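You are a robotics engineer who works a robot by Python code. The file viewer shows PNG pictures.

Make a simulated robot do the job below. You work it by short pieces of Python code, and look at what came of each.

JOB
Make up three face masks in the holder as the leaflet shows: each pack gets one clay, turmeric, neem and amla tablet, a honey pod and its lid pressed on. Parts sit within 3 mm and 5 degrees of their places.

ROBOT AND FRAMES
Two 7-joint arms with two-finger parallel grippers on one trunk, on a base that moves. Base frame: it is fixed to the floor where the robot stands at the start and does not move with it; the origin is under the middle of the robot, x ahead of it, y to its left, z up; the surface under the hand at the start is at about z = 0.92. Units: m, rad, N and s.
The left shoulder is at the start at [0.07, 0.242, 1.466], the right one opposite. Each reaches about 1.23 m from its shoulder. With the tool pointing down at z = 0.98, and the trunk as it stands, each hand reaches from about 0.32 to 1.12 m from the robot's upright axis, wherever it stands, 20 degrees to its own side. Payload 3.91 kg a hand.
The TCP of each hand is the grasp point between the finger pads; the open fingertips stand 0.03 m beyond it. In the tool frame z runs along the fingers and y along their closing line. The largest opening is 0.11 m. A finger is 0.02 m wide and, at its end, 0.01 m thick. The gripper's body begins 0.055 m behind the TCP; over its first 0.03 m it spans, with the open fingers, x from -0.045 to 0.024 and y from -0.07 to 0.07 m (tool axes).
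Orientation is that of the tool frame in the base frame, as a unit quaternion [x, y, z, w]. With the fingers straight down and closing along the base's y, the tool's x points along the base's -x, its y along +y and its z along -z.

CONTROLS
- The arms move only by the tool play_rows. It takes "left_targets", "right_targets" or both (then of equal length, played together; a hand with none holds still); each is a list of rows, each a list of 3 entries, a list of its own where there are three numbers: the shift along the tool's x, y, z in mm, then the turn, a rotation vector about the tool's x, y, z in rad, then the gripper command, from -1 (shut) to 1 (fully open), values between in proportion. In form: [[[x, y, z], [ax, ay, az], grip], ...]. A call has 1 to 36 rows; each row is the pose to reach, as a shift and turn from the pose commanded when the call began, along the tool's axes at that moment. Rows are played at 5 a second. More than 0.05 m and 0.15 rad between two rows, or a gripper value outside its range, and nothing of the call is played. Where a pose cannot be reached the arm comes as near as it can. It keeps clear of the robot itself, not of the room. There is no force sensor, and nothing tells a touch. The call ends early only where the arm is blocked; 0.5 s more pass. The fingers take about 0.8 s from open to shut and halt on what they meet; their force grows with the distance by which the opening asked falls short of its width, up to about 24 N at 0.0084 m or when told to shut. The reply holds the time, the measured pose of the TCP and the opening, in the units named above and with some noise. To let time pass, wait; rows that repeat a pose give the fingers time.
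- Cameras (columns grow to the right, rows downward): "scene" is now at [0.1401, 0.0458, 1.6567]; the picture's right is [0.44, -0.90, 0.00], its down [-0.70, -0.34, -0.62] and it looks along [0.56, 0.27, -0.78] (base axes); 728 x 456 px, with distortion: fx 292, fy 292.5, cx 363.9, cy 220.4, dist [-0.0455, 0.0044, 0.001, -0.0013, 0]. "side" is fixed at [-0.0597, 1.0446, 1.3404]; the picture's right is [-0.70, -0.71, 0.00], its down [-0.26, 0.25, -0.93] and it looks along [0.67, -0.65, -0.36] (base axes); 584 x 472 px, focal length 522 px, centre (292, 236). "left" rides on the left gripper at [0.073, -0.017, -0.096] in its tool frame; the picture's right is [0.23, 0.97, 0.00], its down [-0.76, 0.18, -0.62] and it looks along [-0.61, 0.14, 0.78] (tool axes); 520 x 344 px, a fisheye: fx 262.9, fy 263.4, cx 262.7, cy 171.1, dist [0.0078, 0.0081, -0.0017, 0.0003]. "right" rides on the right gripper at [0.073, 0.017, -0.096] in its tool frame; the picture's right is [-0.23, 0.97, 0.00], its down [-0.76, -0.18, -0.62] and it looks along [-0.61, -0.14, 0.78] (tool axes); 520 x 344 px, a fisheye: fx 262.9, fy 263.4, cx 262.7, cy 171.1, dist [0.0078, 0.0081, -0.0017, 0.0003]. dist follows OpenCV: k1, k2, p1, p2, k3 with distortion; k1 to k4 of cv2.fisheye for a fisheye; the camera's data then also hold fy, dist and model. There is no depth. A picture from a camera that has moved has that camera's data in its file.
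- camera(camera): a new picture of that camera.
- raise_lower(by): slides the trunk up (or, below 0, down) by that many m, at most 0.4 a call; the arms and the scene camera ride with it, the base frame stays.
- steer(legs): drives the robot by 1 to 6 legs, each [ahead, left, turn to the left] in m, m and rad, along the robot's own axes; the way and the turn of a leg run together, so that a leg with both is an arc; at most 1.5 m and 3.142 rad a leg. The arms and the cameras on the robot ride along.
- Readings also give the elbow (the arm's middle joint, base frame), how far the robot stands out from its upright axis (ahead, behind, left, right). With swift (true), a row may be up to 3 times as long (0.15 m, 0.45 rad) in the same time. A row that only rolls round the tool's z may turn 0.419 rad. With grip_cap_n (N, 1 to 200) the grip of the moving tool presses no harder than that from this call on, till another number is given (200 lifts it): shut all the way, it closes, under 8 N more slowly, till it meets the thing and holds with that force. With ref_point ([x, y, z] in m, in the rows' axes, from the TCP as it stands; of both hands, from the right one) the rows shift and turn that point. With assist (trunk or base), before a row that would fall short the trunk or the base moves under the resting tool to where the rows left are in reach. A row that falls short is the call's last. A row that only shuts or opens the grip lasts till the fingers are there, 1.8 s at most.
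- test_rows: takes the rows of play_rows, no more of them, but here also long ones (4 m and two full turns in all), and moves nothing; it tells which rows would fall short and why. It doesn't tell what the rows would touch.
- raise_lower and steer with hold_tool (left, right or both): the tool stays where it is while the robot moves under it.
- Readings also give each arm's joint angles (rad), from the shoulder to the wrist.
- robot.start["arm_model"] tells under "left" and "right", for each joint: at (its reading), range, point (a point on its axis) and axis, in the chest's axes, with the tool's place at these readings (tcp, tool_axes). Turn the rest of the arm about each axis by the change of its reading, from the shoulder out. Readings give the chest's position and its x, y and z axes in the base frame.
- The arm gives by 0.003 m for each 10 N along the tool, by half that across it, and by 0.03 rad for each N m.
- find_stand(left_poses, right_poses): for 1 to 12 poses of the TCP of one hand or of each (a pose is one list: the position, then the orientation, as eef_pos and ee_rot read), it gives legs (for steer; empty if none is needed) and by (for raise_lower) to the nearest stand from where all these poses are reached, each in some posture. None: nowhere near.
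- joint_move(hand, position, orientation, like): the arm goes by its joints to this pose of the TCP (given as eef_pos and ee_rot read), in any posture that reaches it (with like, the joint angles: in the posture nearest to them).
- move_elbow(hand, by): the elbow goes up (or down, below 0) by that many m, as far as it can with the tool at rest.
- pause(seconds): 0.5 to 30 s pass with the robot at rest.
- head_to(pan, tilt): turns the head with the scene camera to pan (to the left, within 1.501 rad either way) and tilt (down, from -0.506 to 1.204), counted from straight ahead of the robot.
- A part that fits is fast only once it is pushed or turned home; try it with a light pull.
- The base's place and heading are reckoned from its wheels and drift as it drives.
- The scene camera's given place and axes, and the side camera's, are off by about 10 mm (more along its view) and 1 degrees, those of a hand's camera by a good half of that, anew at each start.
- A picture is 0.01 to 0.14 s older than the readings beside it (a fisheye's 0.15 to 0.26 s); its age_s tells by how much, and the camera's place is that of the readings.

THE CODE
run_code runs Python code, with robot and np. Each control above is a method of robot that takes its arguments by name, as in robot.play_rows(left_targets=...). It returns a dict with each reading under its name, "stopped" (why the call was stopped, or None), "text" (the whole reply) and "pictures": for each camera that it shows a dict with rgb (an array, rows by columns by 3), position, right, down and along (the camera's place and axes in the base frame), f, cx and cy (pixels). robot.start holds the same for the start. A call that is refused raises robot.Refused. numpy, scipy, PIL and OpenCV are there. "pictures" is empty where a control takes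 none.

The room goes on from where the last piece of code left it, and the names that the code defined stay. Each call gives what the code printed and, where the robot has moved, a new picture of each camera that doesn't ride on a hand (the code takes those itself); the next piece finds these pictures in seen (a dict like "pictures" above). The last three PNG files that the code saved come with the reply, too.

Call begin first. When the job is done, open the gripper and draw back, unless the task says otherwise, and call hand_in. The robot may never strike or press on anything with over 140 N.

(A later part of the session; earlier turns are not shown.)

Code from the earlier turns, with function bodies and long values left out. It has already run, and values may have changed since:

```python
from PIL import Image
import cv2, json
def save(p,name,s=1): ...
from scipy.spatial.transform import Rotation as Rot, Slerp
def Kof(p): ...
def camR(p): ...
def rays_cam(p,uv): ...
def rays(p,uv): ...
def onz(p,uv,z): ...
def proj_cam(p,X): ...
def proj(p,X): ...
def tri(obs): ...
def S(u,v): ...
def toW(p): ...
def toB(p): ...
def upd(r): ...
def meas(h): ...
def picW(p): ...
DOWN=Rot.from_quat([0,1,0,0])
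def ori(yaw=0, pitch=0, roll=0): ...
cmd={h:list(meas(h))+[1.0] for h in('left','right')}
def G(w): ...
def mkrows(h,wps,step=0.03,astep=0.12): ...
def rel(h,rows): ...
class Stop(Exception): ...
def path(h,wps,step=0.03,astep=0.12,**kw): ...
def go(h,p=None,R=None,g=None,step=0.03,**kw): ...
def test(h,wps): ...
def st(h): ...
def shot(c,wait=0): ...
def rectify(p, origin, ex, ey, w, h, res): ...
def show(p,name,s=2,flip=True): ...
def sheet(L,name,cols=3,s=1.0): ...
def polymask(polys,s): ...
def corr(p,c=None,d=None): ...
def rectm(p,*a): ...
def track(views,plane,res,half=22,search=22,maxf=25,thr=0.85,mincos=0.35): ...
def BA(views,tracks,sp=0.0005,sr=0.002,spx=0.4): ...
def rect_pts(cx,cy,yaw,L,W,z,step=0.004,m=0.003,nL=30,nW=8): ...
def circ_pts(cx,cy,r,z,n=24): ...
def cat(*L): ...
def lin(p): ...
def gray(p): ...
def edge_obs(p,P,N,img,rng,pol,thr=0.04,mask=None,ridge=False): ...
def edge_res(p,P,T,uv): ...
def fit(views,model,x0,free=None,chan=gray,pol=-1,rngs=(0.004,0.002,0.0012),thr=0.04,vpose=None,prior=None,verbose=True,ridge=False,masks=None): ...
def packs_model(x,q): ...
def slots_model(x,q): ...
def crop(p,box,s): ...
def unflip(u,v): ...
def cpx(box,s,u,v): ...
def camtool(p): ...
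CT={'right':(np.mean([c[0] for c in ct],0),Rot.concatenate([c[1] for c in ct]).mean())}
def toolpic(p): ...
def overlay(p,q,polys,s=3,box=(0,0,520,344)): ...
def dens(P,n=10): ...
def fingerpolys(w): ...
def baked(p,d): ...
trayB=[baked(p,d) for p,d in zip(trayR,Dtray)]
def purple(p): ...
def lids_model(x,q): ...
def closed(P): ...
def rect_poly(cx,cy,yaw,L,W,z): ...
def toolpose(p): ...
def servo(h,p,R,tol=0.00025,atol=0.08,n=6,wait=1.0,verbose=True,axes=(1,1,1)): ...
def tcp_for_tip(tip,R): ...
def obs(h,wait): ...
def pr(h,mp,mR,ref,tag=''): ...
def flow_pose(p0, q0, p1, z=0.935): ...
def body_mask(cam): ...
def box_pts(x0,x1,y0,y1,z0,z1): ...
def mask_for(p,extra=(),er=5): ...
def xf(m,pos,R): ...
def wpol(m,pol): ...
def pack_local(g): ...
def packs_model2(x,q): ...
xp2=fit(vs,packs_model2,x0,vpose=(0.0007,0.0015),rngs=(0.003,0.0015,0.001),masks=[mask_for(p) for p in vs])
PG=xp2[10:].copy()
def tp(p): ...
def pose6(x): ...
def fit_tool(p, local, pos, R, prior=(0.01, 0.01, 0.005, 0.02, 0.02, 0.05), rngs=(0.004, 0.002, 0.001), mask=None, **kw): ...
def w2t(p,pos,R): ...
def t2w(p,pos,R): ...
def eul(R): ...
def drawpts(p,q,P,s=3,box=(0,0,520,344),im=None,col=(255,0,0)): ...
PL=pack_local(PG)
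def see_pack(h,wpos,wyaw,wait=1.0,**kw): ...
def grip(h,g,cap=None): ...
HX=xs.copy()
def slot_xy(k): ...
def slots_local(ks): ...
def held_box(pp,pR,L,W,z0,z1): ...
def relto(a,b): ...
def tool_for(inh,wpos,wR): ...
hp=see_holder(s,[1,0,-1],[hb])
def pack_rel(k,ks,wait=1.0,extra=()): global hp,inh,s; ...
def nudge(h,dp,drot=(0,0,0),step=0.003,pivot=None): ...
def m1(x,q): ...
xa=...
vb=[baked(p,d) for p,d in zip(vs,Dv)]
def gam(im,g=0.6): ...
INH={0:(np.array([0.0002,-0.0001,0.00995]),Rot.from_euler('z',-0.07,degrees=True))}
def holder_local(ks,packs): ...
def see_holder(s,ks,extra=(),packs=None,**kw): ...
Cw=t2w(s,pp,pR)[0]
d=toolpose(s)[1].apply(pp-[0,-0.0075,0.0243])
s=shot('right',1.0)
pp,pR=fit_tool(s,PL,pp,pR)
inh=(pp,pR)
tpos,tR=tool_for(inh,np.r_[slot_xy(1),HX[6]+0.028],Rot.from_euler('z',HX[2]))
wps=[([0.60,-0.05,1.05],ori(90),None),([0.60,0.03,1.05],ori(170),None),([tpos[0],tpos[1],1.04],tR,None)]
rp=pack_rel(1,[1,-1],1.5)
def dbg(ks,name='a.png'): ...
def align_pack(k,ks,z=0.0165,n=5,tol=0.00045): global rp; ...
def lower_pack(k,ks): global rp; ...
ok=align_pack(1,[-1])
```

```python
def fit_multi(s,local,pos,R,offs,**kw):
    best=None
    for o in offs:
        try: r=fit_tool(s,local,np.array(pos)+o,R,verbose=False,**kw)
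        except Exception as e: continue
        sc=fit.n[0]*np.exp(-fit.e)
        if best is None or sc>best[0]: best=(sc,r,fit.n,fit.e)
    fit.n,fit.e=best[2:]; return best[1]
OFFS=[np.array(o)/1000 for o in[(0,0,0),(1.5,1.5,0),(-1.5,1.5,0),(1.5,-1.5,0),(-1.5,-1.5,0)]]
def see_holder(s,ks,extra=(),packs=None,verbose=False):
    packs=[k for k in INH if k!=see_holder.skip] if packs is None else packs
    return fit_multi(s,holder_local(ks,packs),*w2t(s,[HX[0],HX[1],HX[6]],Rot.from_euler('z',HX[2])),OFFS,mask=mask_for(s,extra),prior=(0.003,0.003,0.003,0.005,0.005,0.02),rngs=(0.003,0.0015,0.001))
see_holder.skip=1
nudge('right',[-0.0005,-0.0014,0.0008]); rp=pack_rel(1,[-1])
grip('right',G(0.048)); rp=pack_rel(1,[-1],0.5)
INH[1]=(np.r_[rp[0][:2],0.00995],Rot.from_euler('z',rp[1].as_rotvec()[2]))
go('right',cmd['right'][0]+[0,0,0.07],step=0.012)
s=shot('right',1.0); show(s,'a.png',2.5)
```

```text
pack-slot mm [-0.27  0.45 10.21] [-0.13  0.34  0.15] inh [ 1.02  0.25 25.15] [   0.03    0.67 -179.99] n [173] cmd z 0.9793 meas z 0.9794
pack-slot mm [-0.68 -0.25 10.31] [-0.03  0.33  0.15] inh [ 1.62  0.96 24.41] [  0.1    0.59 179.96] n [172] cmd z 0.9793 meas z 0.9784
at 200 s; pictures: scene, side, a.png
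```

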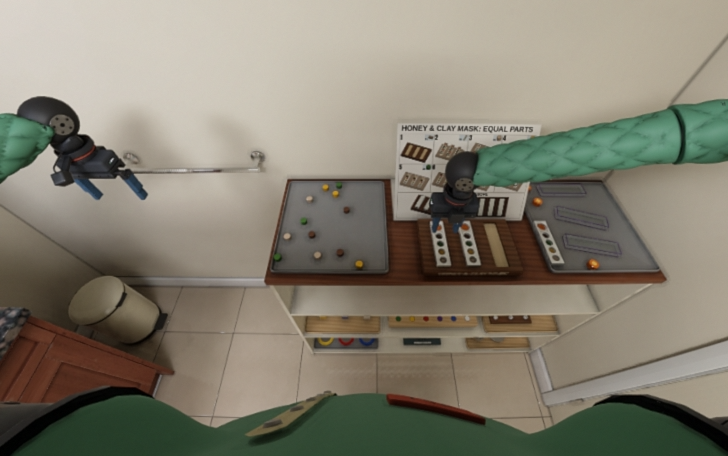

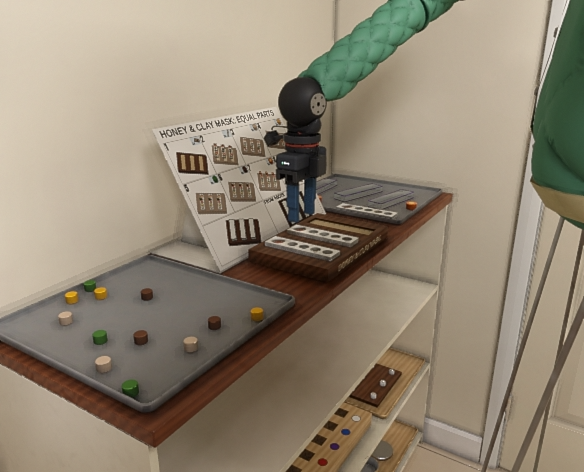

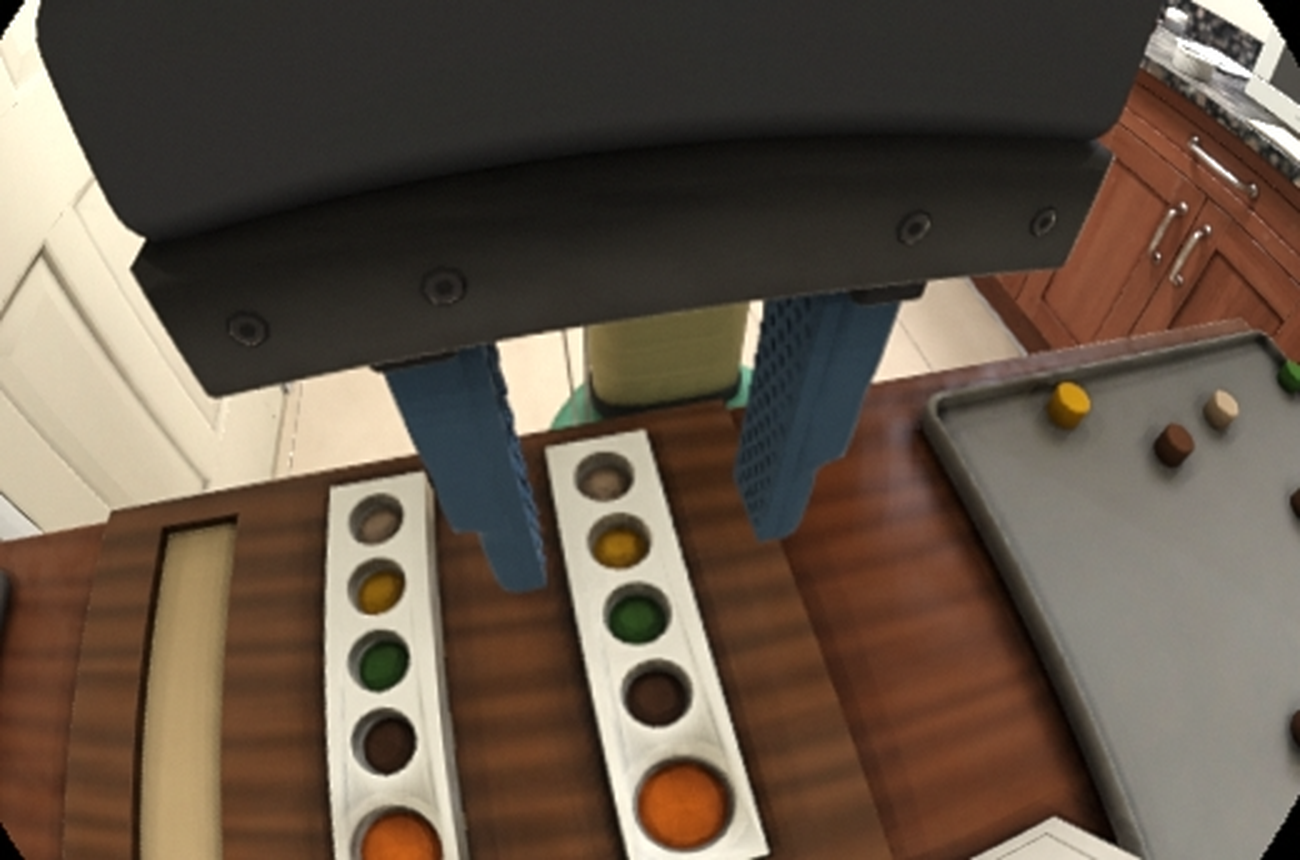

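```python
Ra=ori(np.degrees(xp2[2]))
Aw=np.array([xp2[0],xp2[1],xp2[9]])
path('right',[([0.60,0.03,1.06],ori(170),None),([0.60,-0.05,1.06],ori(90),None),([0.61,-0.15,1.06],Ra,None),([Aw[0],Aw[1],1.03],Ra,G(0.046)),([Aw[0],Aw[1],0.975],Ra,None,0.012)])
s,pp,pR=see_pack('right',Aw,xp2[2],1.5)
d=toolpose(s)[1].apply(pp-[0,0,0.030]); go('right',cmd['right'][0]+d,step=0.004)
s,pp,pR=see_pack('right',Aw,xp2[2])
for i in range(3):
    nudge('right',[0,0,-0.0011]); s,pp,pR=see_pack('right',Aw,xp2[2]); print(cmd['right'][0][2],toolpose(s)[0][2])
show(s,'a.png',2.5)
```

```text
n [145] med px 0.19
pack in tool mm [-0.98  0.   38.79] rot [ 0.04 -0.14  0.1 ] world [ 0.6264 -0.2589  0.9361]
n [130] med px 0.26
pack in tool mm [ 0.29  0.29 30.06] rot [-0.17 -0.32  0.14] world [ 0.6269 -0.2582  0.9347]
n [128] med px 0.28
pack in tool mm [ 0.32  0.64 28.55] rot [-0.17 -0.22  0.12] world [ 0.627  -0.2584  0.9352]
0.9651056982851852 0.9637960194135476
n [130] med px 0.29
pack in tool mm [ 0.42  0.24 28.3 ] rot [-0.22 -0.33  0.14] world [ 0.6269 -0.2584  0.9351]
0.9640056982851852 0.9634105461374892
n [130] med px 0.28
pack in tool mm [ 0.43  0.17 28.31] rot [-0.3  -0.37  0.18] world [ 0.6269 -0.2584  0.9351]
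0.9629056982851852 0.9634075188603857
at 217 s; pictures: scene, side, a.png
```

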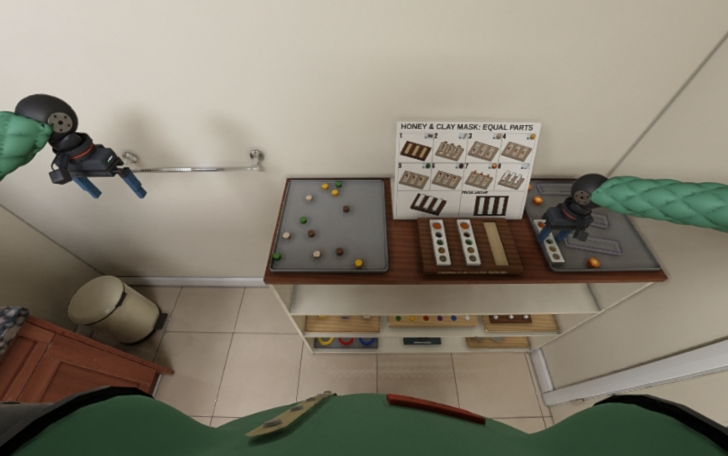

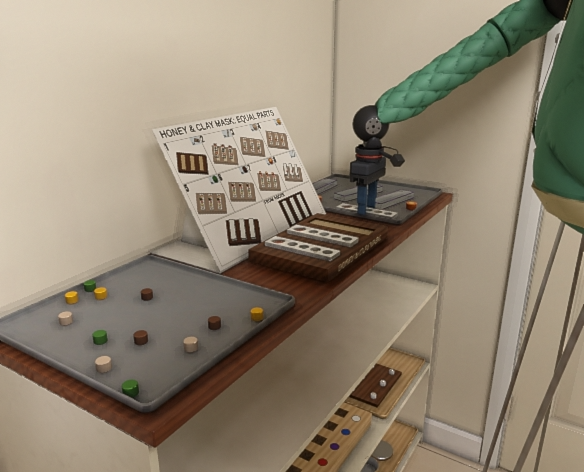

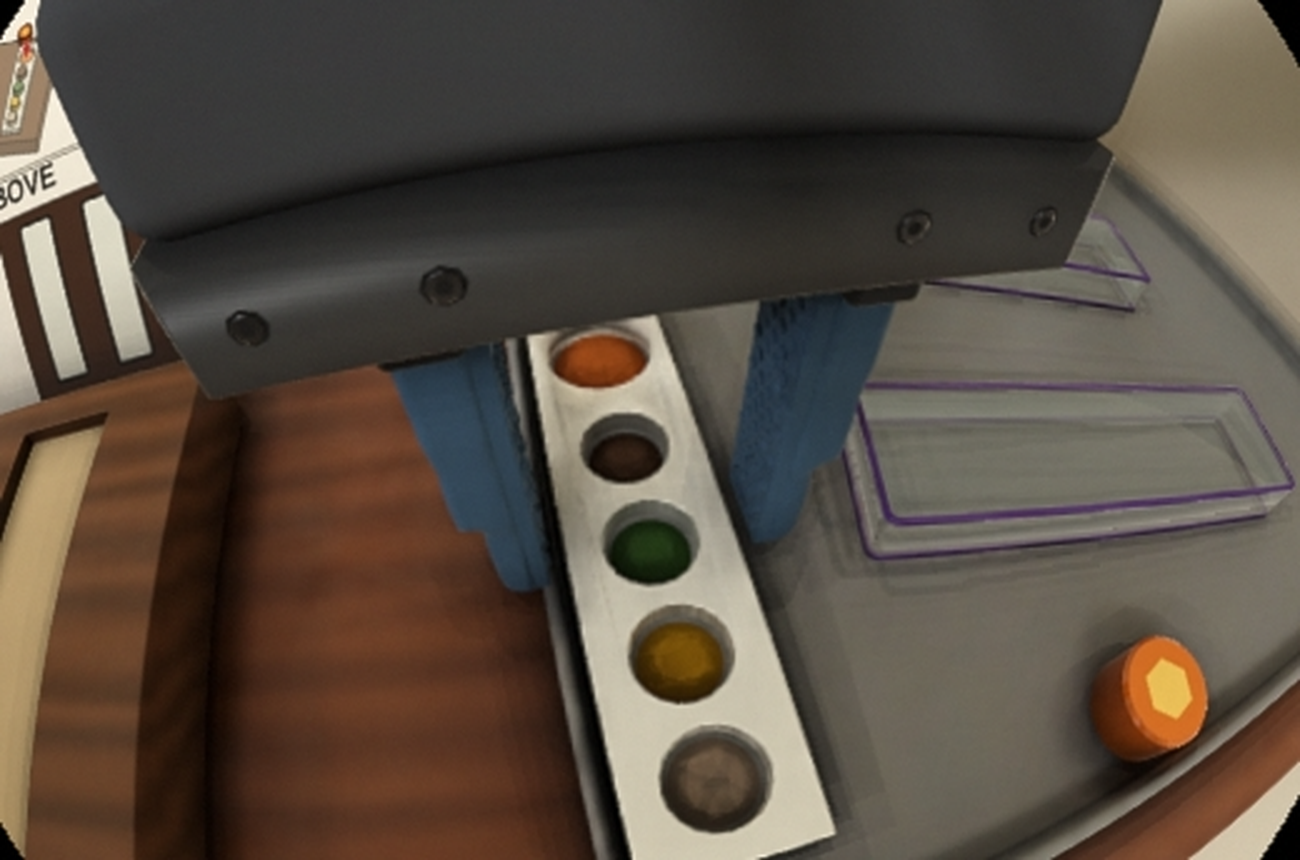

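```python
nudge('right',[0,0,0.0011]); s,pp,pR=see_pack('right',Aw,xp2[2])
print(grip('right',-1,7.5))
s,pp,pR=see_pack('right',Aw,xp2[2]); print(s['w'])
if 0.036<s['w']<0.040:
    nudge('right',[0,-0.014,0.0003],step=0.002)
    s=shot('right',1.0); pp,pR=fit_tool(s,PL,pp,pR); print(pp*1000,eul(DOWN*pR),s['w'],t2w(s,pp,pR)[0])
show(s,'a.png',2.5)
```

```text
n [126] med px 0.26
pack in tool mm [ 0.53  0.72 28.22] rot [-0.1  -0.23  0.1 ] world [ 0.6268 -0.2583  0.9353]
0.0373
n [119] med px 0.28
pack in tool mm [ 0.62  0.24 28.19] rot [-0.01 -0.26  0.13] world [ 0.6267 -0.2583  0.9352]
0.0373
n [119] med px 0.3
[ 0.6076  0.2334 28.2139] [-0.03 -0.35  0.13] 0.0373 [ 0.6259 -0.2722  0.9342]
at 224 s; pictures: scene, side, a.png
```

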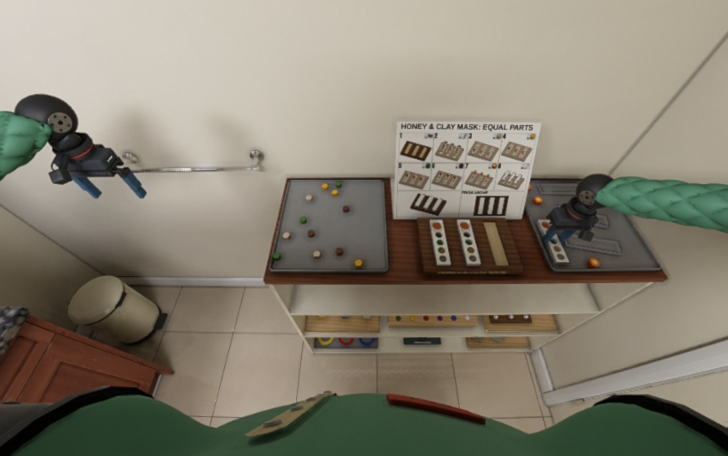

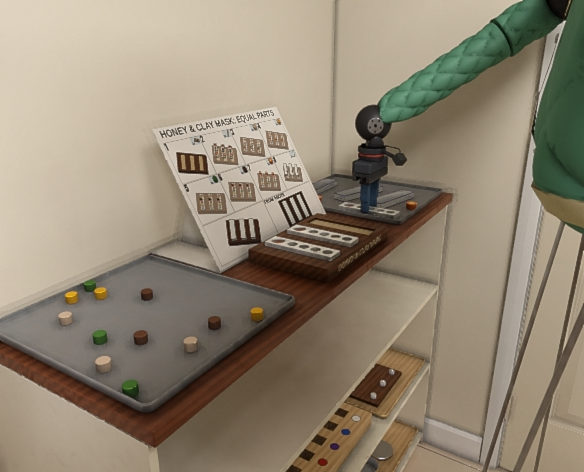

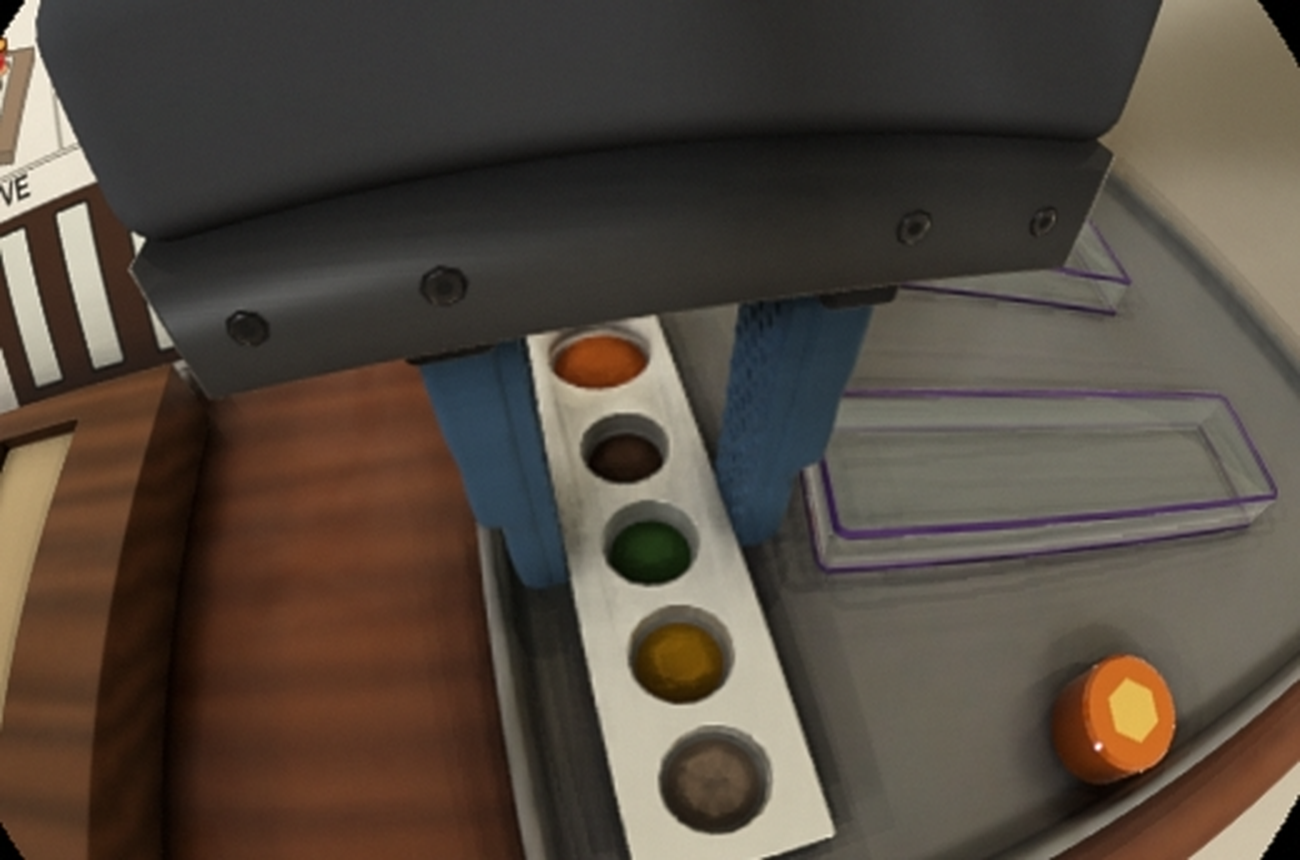

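```python
Aw=t2w(s,pp,pR)[0]
grip('right',G(0.043)); s=shot('right',0.5); pp,pR=fit_tool(s,PL,pp,pR)
for i in range(2):
    d=toolpose(s)[1].apply(pp-[0,0.0002,0.0246]); go('right',cmd['right'][0]+d*(1 if i==0 else 0.7),step=0.002)
    s=shot('right',1.0); pp,pR=fit_tool(s,PL,np.array([0,0,0.0246]),pR); print(pp*1000,eul(DOWN*pR))
    if abs(pp[2]-0.0246)<0.0008: break
assert abs(pp[2]-0.0246)<0.0012
print(grip('right',-1,12))
path('right',[(cmd['right'][0]+[0,0,0.015],None,None,0.005),(cmd['right'][0]+[0,0,0.06],None,None,0.015)])
s=shot('right',1.0); inh=fit_tool(s,PL,pp,pR); print(inh[0]*1000,eul(DOWN*inh[1]),s['w'])
tpos,tR=tool_for(inh,np.r_[slot_xy(-1),HX[6]+0.028],Rot.from_euler('z',HX[2]))
path('right',[([tpos[0],tpos[1],1.02],tR,None),(tpos,None,None,0.01)],step=0.025)
see_holder.skip=-1
rp=pack_rel(-1,[-1],1.5); dbg([-1])
```

```text
n [122] med px 0.3
n [118] med px 0.23
[-0.2521 -0.5375 24.9654] [-0.11 -0.31  0.05]
0.0373
n [117] med px 0.35
[-0.2303  0.2617 24.7288] [-0.15 -0.33 -0.  ] 0.0373
pack-slot mm [-1.1   0.77 27.11] [ 0.09 -0.12 -0.06] inh [-0.24  0.23 24.7 ] [-0.29 -0.21 -0.03] n [262] cmd z 0.9958 meas z 0.9956
at 236 s; pictures: scene, side, a.png
```

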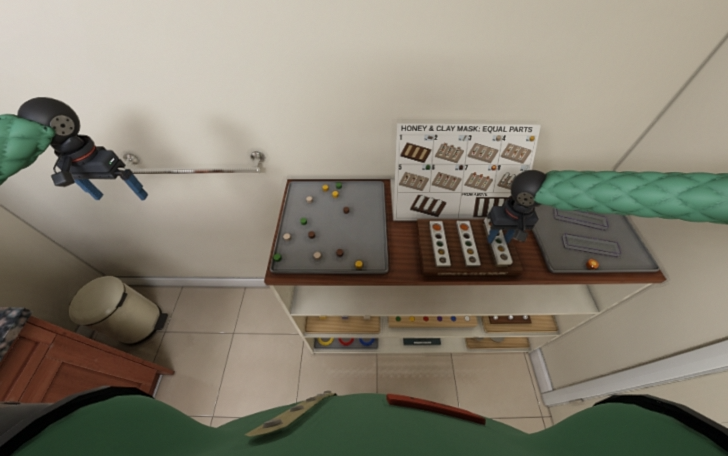

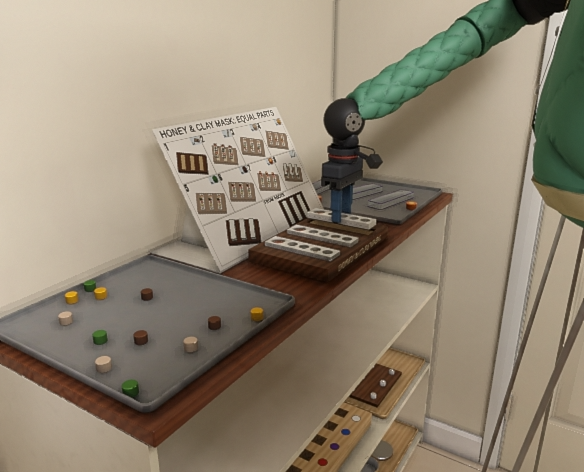

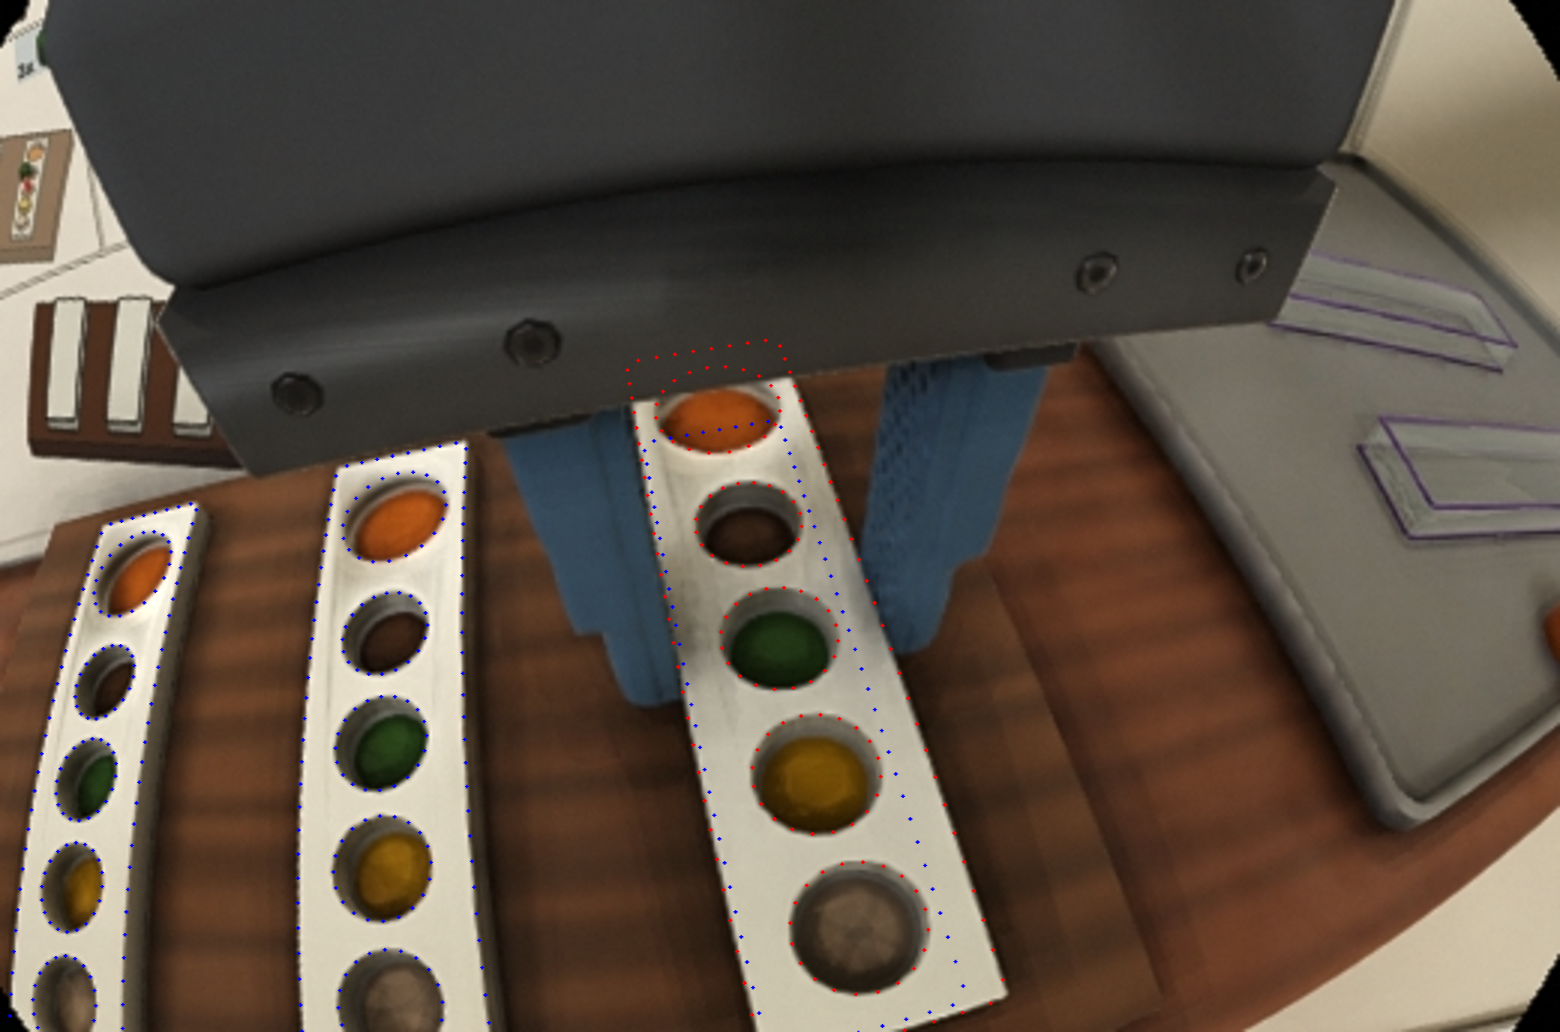

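```python
ok=align_pack(-1,[]); print(ok)
if ok: print(lower_pack(-1,[]))
```

```text
pack-slot mm [ 0.4  -1.32 15.76] [-0.04 -0.04 -0.04] inh [-0.24  0.21 24.71] [-0.37 -0.23 -0.04] n [240] cmd z 0.9852 meas z 0.9841
pack-slot mm [ 0.3  -0.4  16.92] [-0.14 -0.18 -0.08] inh [-0.25  0.2  24.74] [-0.44 -0.31 -0.02] n [241] cmd z 0.9857 meas z 0.9862
True
pack-slot mm [-0.36 -0.39 14.08] [-0.15 -0.14 -0.01] inh [-0.27  0.22 24.74] [-0.5  -0.31 -0.01] n [240] cmd z 0.9832 meas z 0.9818
pack-slot mm [-0.26 -0.43 10.97] [-0.17 -0.19 -0.05] inh [-0.25  0.21 24.72] [-0.51 -0.29 -0.02] n [234] cmd z 0.9807 meas z 0.9794
pack-slot mm [-0.02  0.6  10.19] [-0.12 -0.16 -0.01] inh [-0.23  0.2  24.71] [-0.5  -0.33 -0.03] n [234] cmd z 0.9787 meas z 0.9782
pack-slot mm [ 0.12  0.67 10.1 ] [-0.16 -0.16 -0.  ] inh [-0.25  0.21 24.76] [-0.55 -0.34 -0.03] n [231] cmd z 0.9775 meas z 0.9781
True
at 245 s; pictures: scene, side
```

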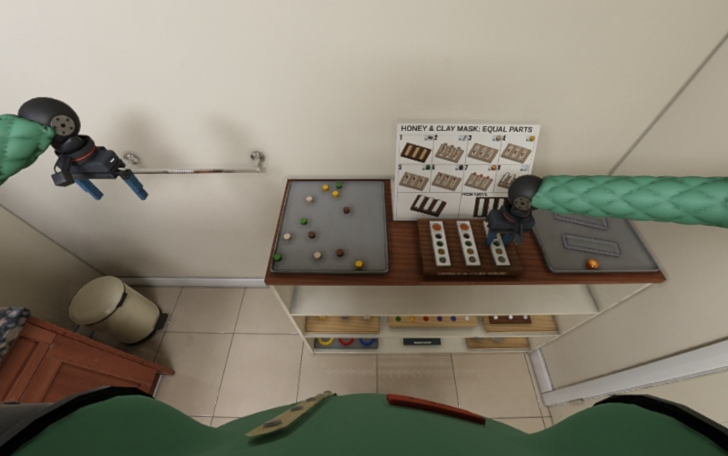

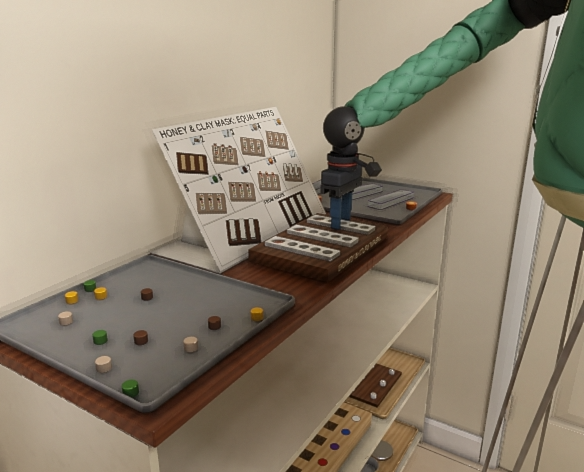

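```python
nudge('right',[0,-0.0004,0.0006]); grip('right',G(0.048)); rp=pack_rel(-1,[],0.8)
INH[-1]=(np.r_[rp[0][:2],0.00995],Rot.from_euler('z',rp[1].as_rotvec()[2]))
go('right',cmd['right'][0]+[0,0,0.05],step=0.012)
sv=[]
for p,o in [([0.60,-0.06,1.07],(0,0,0)),([0.60,-0.03,1.06],(80,0,0)),([0.60,0.03,1.06],(-70,0,0)),([0.595,0.02,1.06],(0,0,0))]:
    go('right',p,ori(*o),1); sv.append(shot('right',1.5))
def m3(x,q): return cat(*[xf(PL,x[6*i:6*i+3],Rot.from_rotvec(x[6*i+3:6*i+6])) for i in range(3)])
x0=np.concatenate([np.r_[slot_xy(k),0.953,0,0,HX[2]] for k in(1,0,-1)])
x3=fit(sv,m3,x0,vpose=(0.0007,0.0015),masks=[mask_for(p) for p in sv],rngs=(0.003,0.0015,0.001))
for i,k in enumerate((1,0,-1)): print(k,x3[6*i:6*i+3],((x3[6*i:6*i+2]-slot_xy(k))*1000).round(2),np.degrees(x3[6*i+3:6*i+6]).round(2))
print(test('right',[([0.60,0.40,1.08],ori(0),1),([0.56,0.57,1.0],ori(0),1),([0.56,0.57,0.955],ori(0),1),([0.86,0.43,0.96],ori(0),1)]))
show(sv[-1],'a.png',2.5)
```

```text
pack-slot mm [ 0.31 -0.23 10.3 ] [-0.08 -0.29 -0.05] inh [-0.68  0.29 24.62] [-0.27 -0.44 -0.06] n [227] cmd z 0.9781 meas z 0.9786
n [455, 464, 473, 433] med px 0.13
1 [0.6087 0.0839 0.9531] [-0.83 -0.51] [-0.16 -0.02  0.28]
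0 [ 0.6099 -0.0015  0.9533] [ 0.01 -0.39] [-0.03  0.05  0.11]
-1 [ 0.6104 -0.0867  0.9536] [ 0.12 -0.18] [-0.07  0.13  0.25]
every row is in reach
at 266 s; pictures: scene, side, a.png
```

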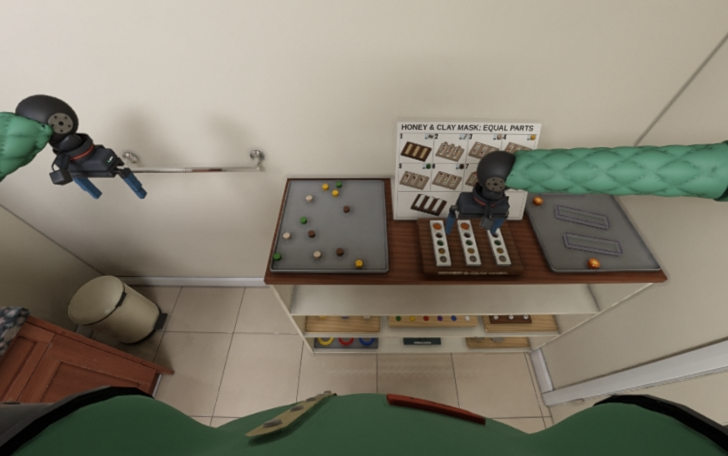

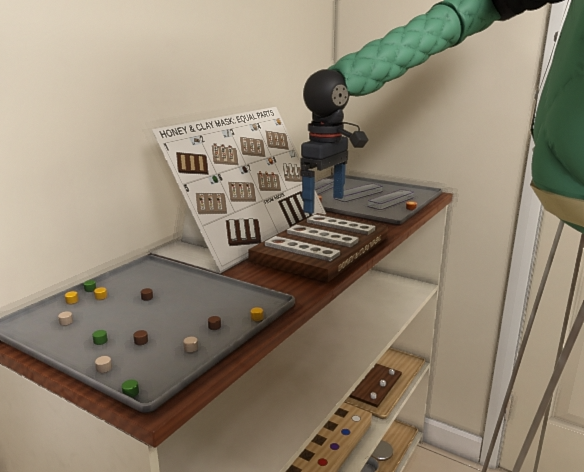

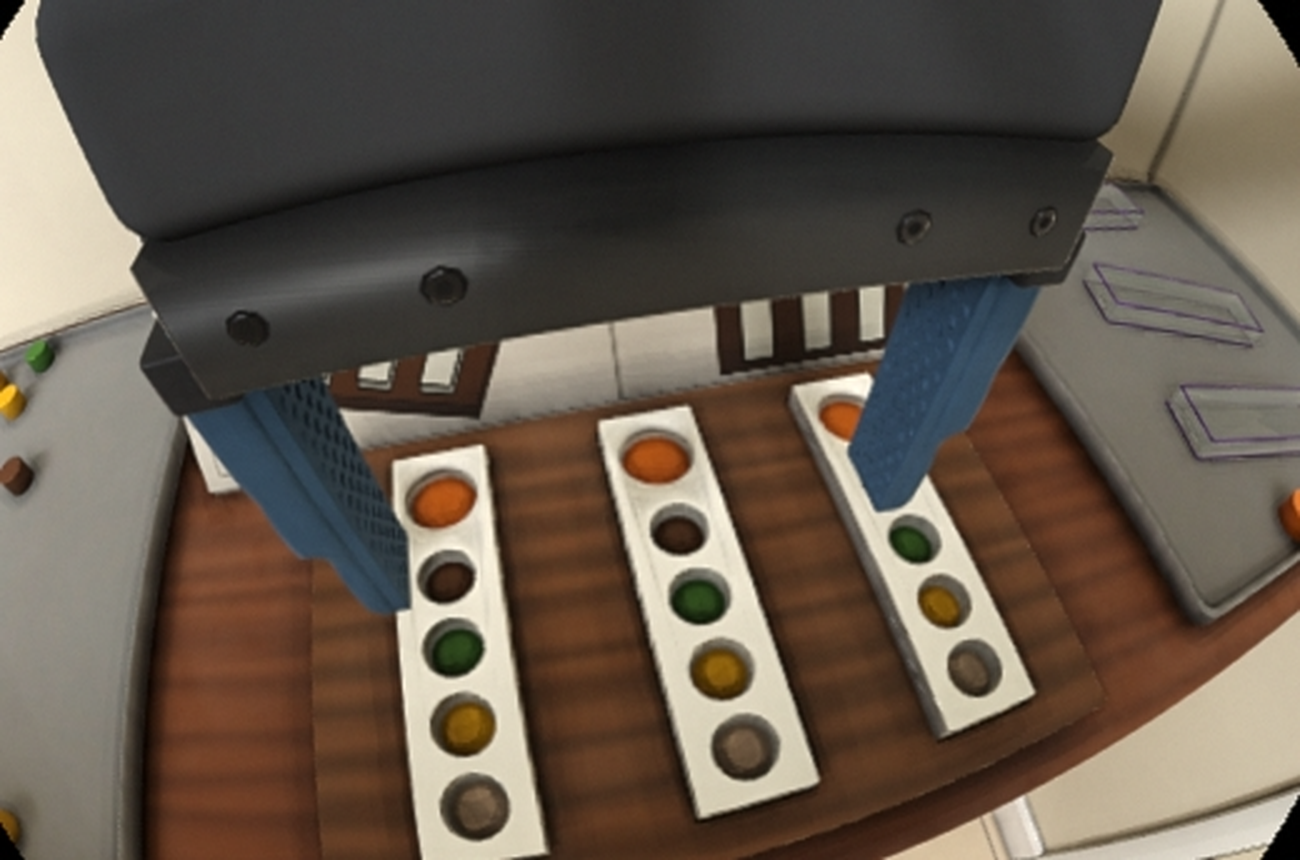

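```python
PK={k:(np.r_[x3[6*i:6*i+2],0.9533],Rot.from_euler('z',x3[6*i+5])) for i,k in enumerate((1,0,-1))}
tv=[]
for p,o in [([0.60,0.33,1.10],(0,0,0)),([0.60,0.48,1.10],(20,0,0)),([0.74,0.46,1.10],(10,0,0)),([0.76,0.42,1.08],(50,0,0))]:
    go('right',p,ori(*o),1); tv.append(shot('right',1.5)); st('right')
sheet(tv,'a.png',2,1.5)
Image.fromarray(np.hstack([rectify(corr(p),[0.71,0.42,0.9375],[0,-1,0],[-1,0,0],0.42,0.46,0.0005) for p in (tv[1],tv[2])])).save('b.png')
```

```text
right t 271.0 pos [0.6   0.33  1.099] err mm [-0.  0. -1.] rot err deg [-0.23  0.02 -0.2 ] w 0.11 elbow [ 0.56 -0.16  1.42] q [ 1.47  0.45 -1.84  2.01  1.34 -1.33  1.6 ]
right t 274.5 pos [0.5985 0.4794 1.1004] err mm [-1.5 -0.6  0.4] rot err deg [-0.11 -0.01 -0.44] w 0.11 elbow [ 0.6  -0.01  1.41] q [ 1.46  0.18 -1.82  1.82  1.39 -1.34  1.33]
right t 277.5 pos [0.7407 0.4594 1.1007] err mm [ 0.7 -0.6  0.7] rot err deg [-0.11  0.12 -0.01] w 0.11 elbow [ 0.6  -0.01  1.42] q [ 1.46  0.18 -1.78  1.54  1.46 -1.33  1.21]
right t 280.6 pos [0.7594 0.4204 1.0808] err mm [-0.6  0.4  0.8] rot err deg [-0.22 -0.07  0.03] w 0.11 elbow [ 0.6  -0.04  1.42] q [ 1.46  0.23 -1.82  1.54  1.46 -1.29  0.46]
at 281 s; pictures: scene, side, a.png, b.png
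```

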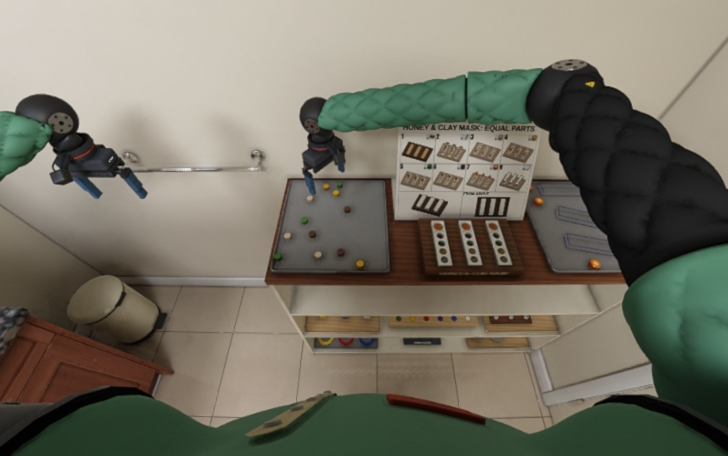

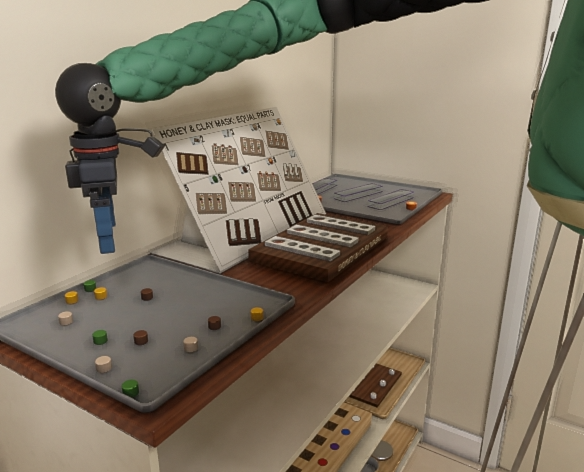

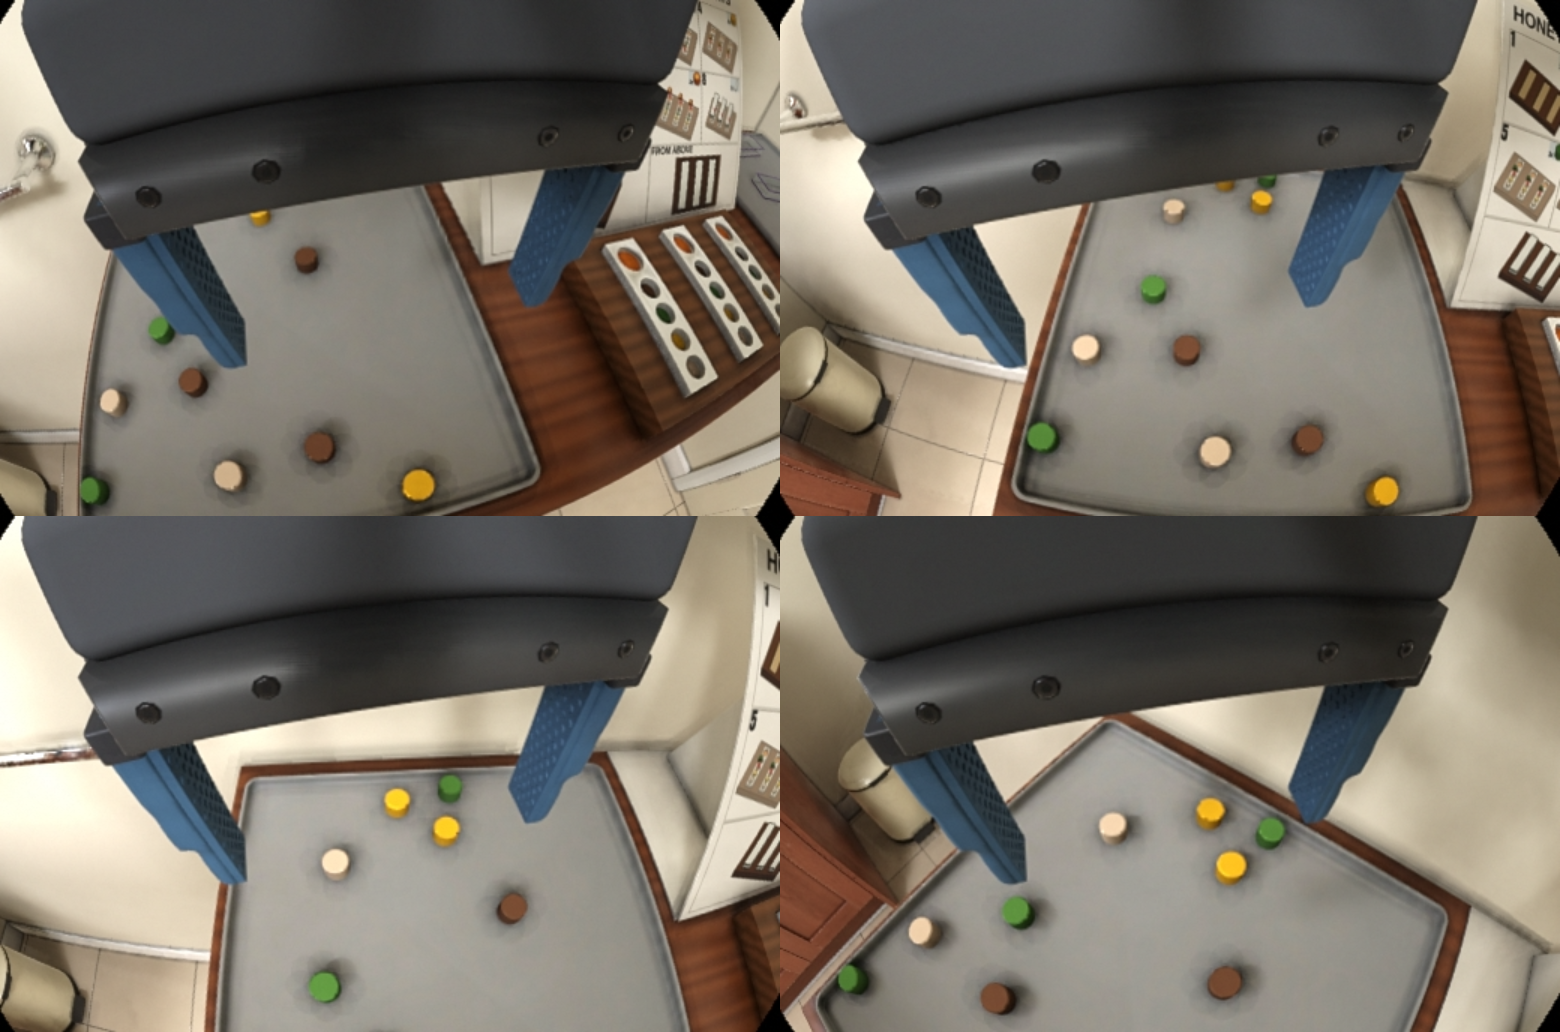

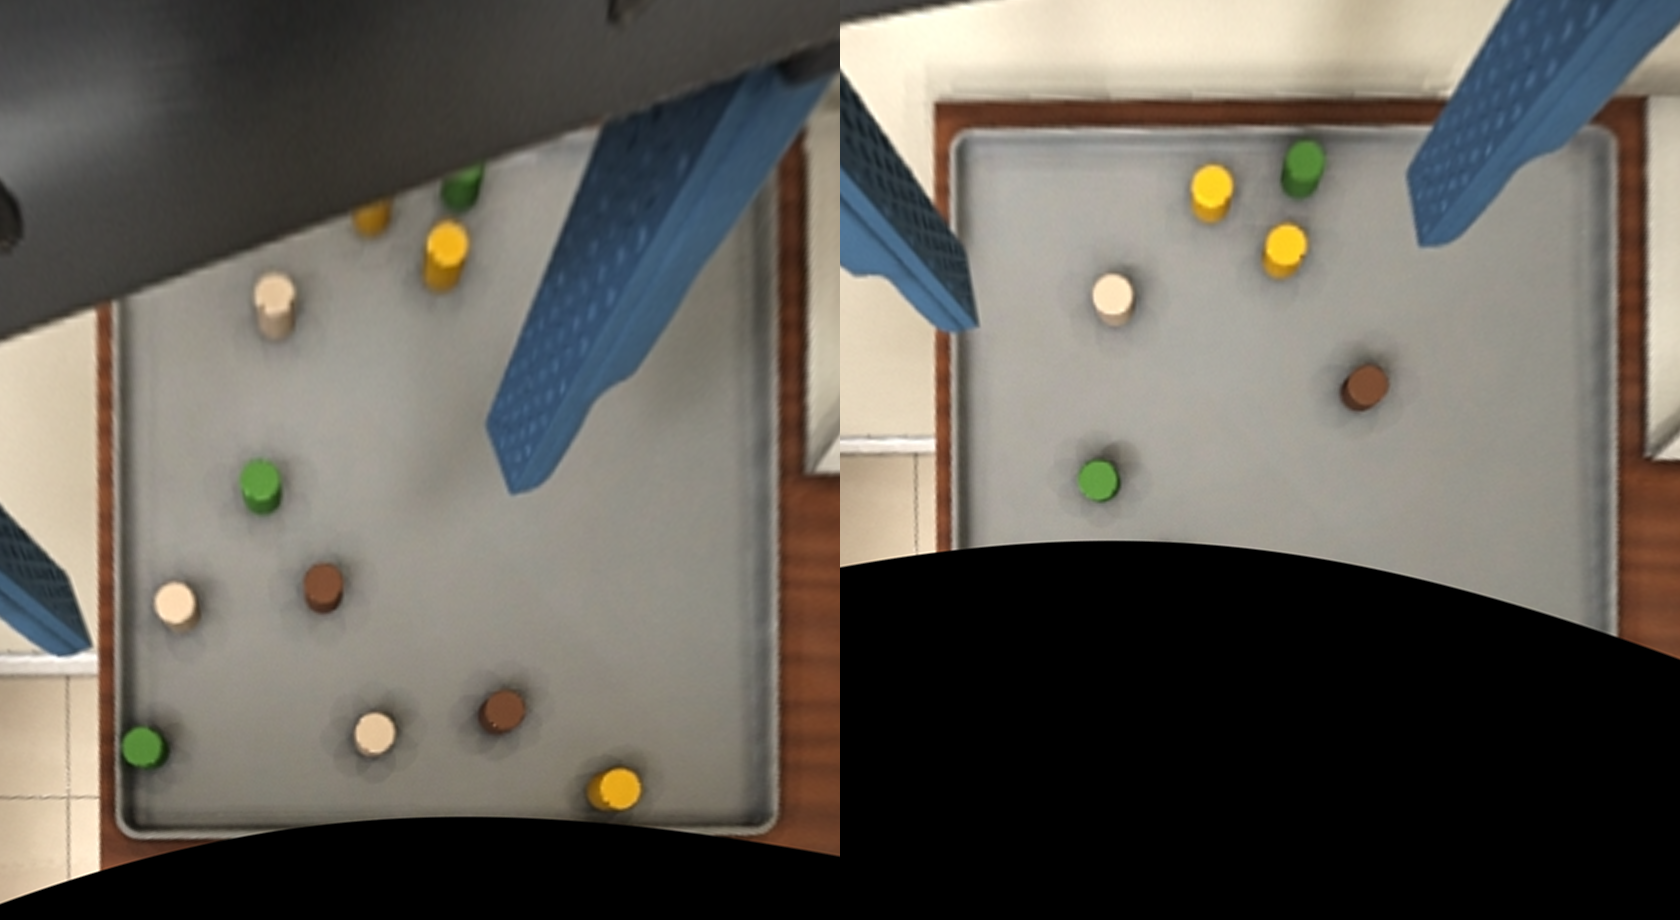

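```python
def cyl_local(r,h,n=32):
    # origin at the centre of the top face; silhouette as seen from cam (object frame)
    def f(cam):
        P,N,T=circ_pts(0,0,r,0,n); near=((cam-P)*N).sum(1)>0; P[near,2]=-h
        return P,N,T
    return f
def cyl_world(x,y,zt,r,h,q):
    c=np.array([x,y,zt]); return xf(cyl_local(r,h)(q['position']-c),c,Rot.identity())
def chroma(p):
    a=lin(p); sm=a.sum(2,keepdims=True)+0.15; return np.concatenate([a*0.5,(a-a.mean(2,keepdims=True))*1.5],2)
TAB={'clay':[(0.5735,0.4425),(0.6385,0.5425),(0.793,0.4935)],'turm':[(0.5455,0.32),(0.818,0.407),(0.847,0.444)],'neem':[(0.5665,0.559),(0.6995,0.501),(0.86,0.397)],'amla':[(0.585,0.378),(0.6485,0.4685),(0.7475,0.366)]}
def mt(x,q): return cat(*[cyl_world(x[2*i],x[2*i+1],x[24],x[25],x[26],q) for i in range(12)])
x0=np.r_[np.array(sum(TAB.values(),[])).ravel(),0.9375,0.0098,0.014]
xt=fit(tv,mt,x0,chan=chroma,pol=0,vpose=(0.0007,0.0015),masks=[mask_for(p) for p in tv],rngs=(0.004,0.002,0.0012))
print(xt[:24].reshape(-1,2),xt[24:])
for i,k in enumerate(TAB): TAB[k]=[xt[2*(3*i+j):2*(3*i+j)+2].copy() for j in range(3)]
q=corr(tv[3],None,fit.D[3]); Image.fromarray(drawpts(tv[3],q,mt(xt,q)[0],5,(20,140,340,344))).save('a.png')
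# pods
def mpod(x,q): return cat(*[cyl_world(x[2*i],x[2*i+1],x[6],x[7],x[8],q) for i in range(3)])
xo=fit(trayB,mpod,[0.5415,-0.363,0.786,-0.2845,0.850,-0.268,0.9395,0.0135,0.016],chan=chroma,pol=0,rngs=(0.005,0.003,0.0012)); print(xo)
# well sections from the oblique view
q=vb[1]; ims=[]
for i in (1,2,4):
    c=np.array([xa[0]+PG[4+i],xa[1],xa[2]]); d=c-q['position']; d[2]=0; d/=np.linalg.norm(d); r=PG[2] if i<4 else PG[3]
    im=gam(rectify(q,c+d*r-[0,0,0.005],[d[1],-d[0],0],[0,0,-1],0.025,0.02,0.00005)).copy()
    for k in range(0,13,2): cv2.line(im,(240,100+k*20),(260,100+k*20),(255,0,0),1); cv2.putText(im,str(k),(265,104+k*20),0,0.5,(255,0,0),1)
    ims.append(im)
Image.fromarray(np.hstack(ims)).save('b.png')
```

```text
n [217, 235, 188, 275] med px 0.13
[[0.5736 0.4428]
 [0.6386 0.5428]
 [0.7926 0.4931]
 [0.5458 0.32  ]
 [0.8177 0.4065]
 [0.8471 0.4435]
 [0.5666 0.5591]
 [0.7001 0.5004]
 [0.859  0.3972]
 [0.5849 0.3777]
 [0.6485 0.4686]
 [0.7475 0.3659]] [0.938  0.0097 0.0135]
n [29, 0, 55, 57, 19] med px 0.12
[ 0.5388 -0.3671  0.7873 -0.2828  0.8515 -0.2663  0.9384  0.0137  0.0147]
at 281 s; pictures: a.png, b.png
```

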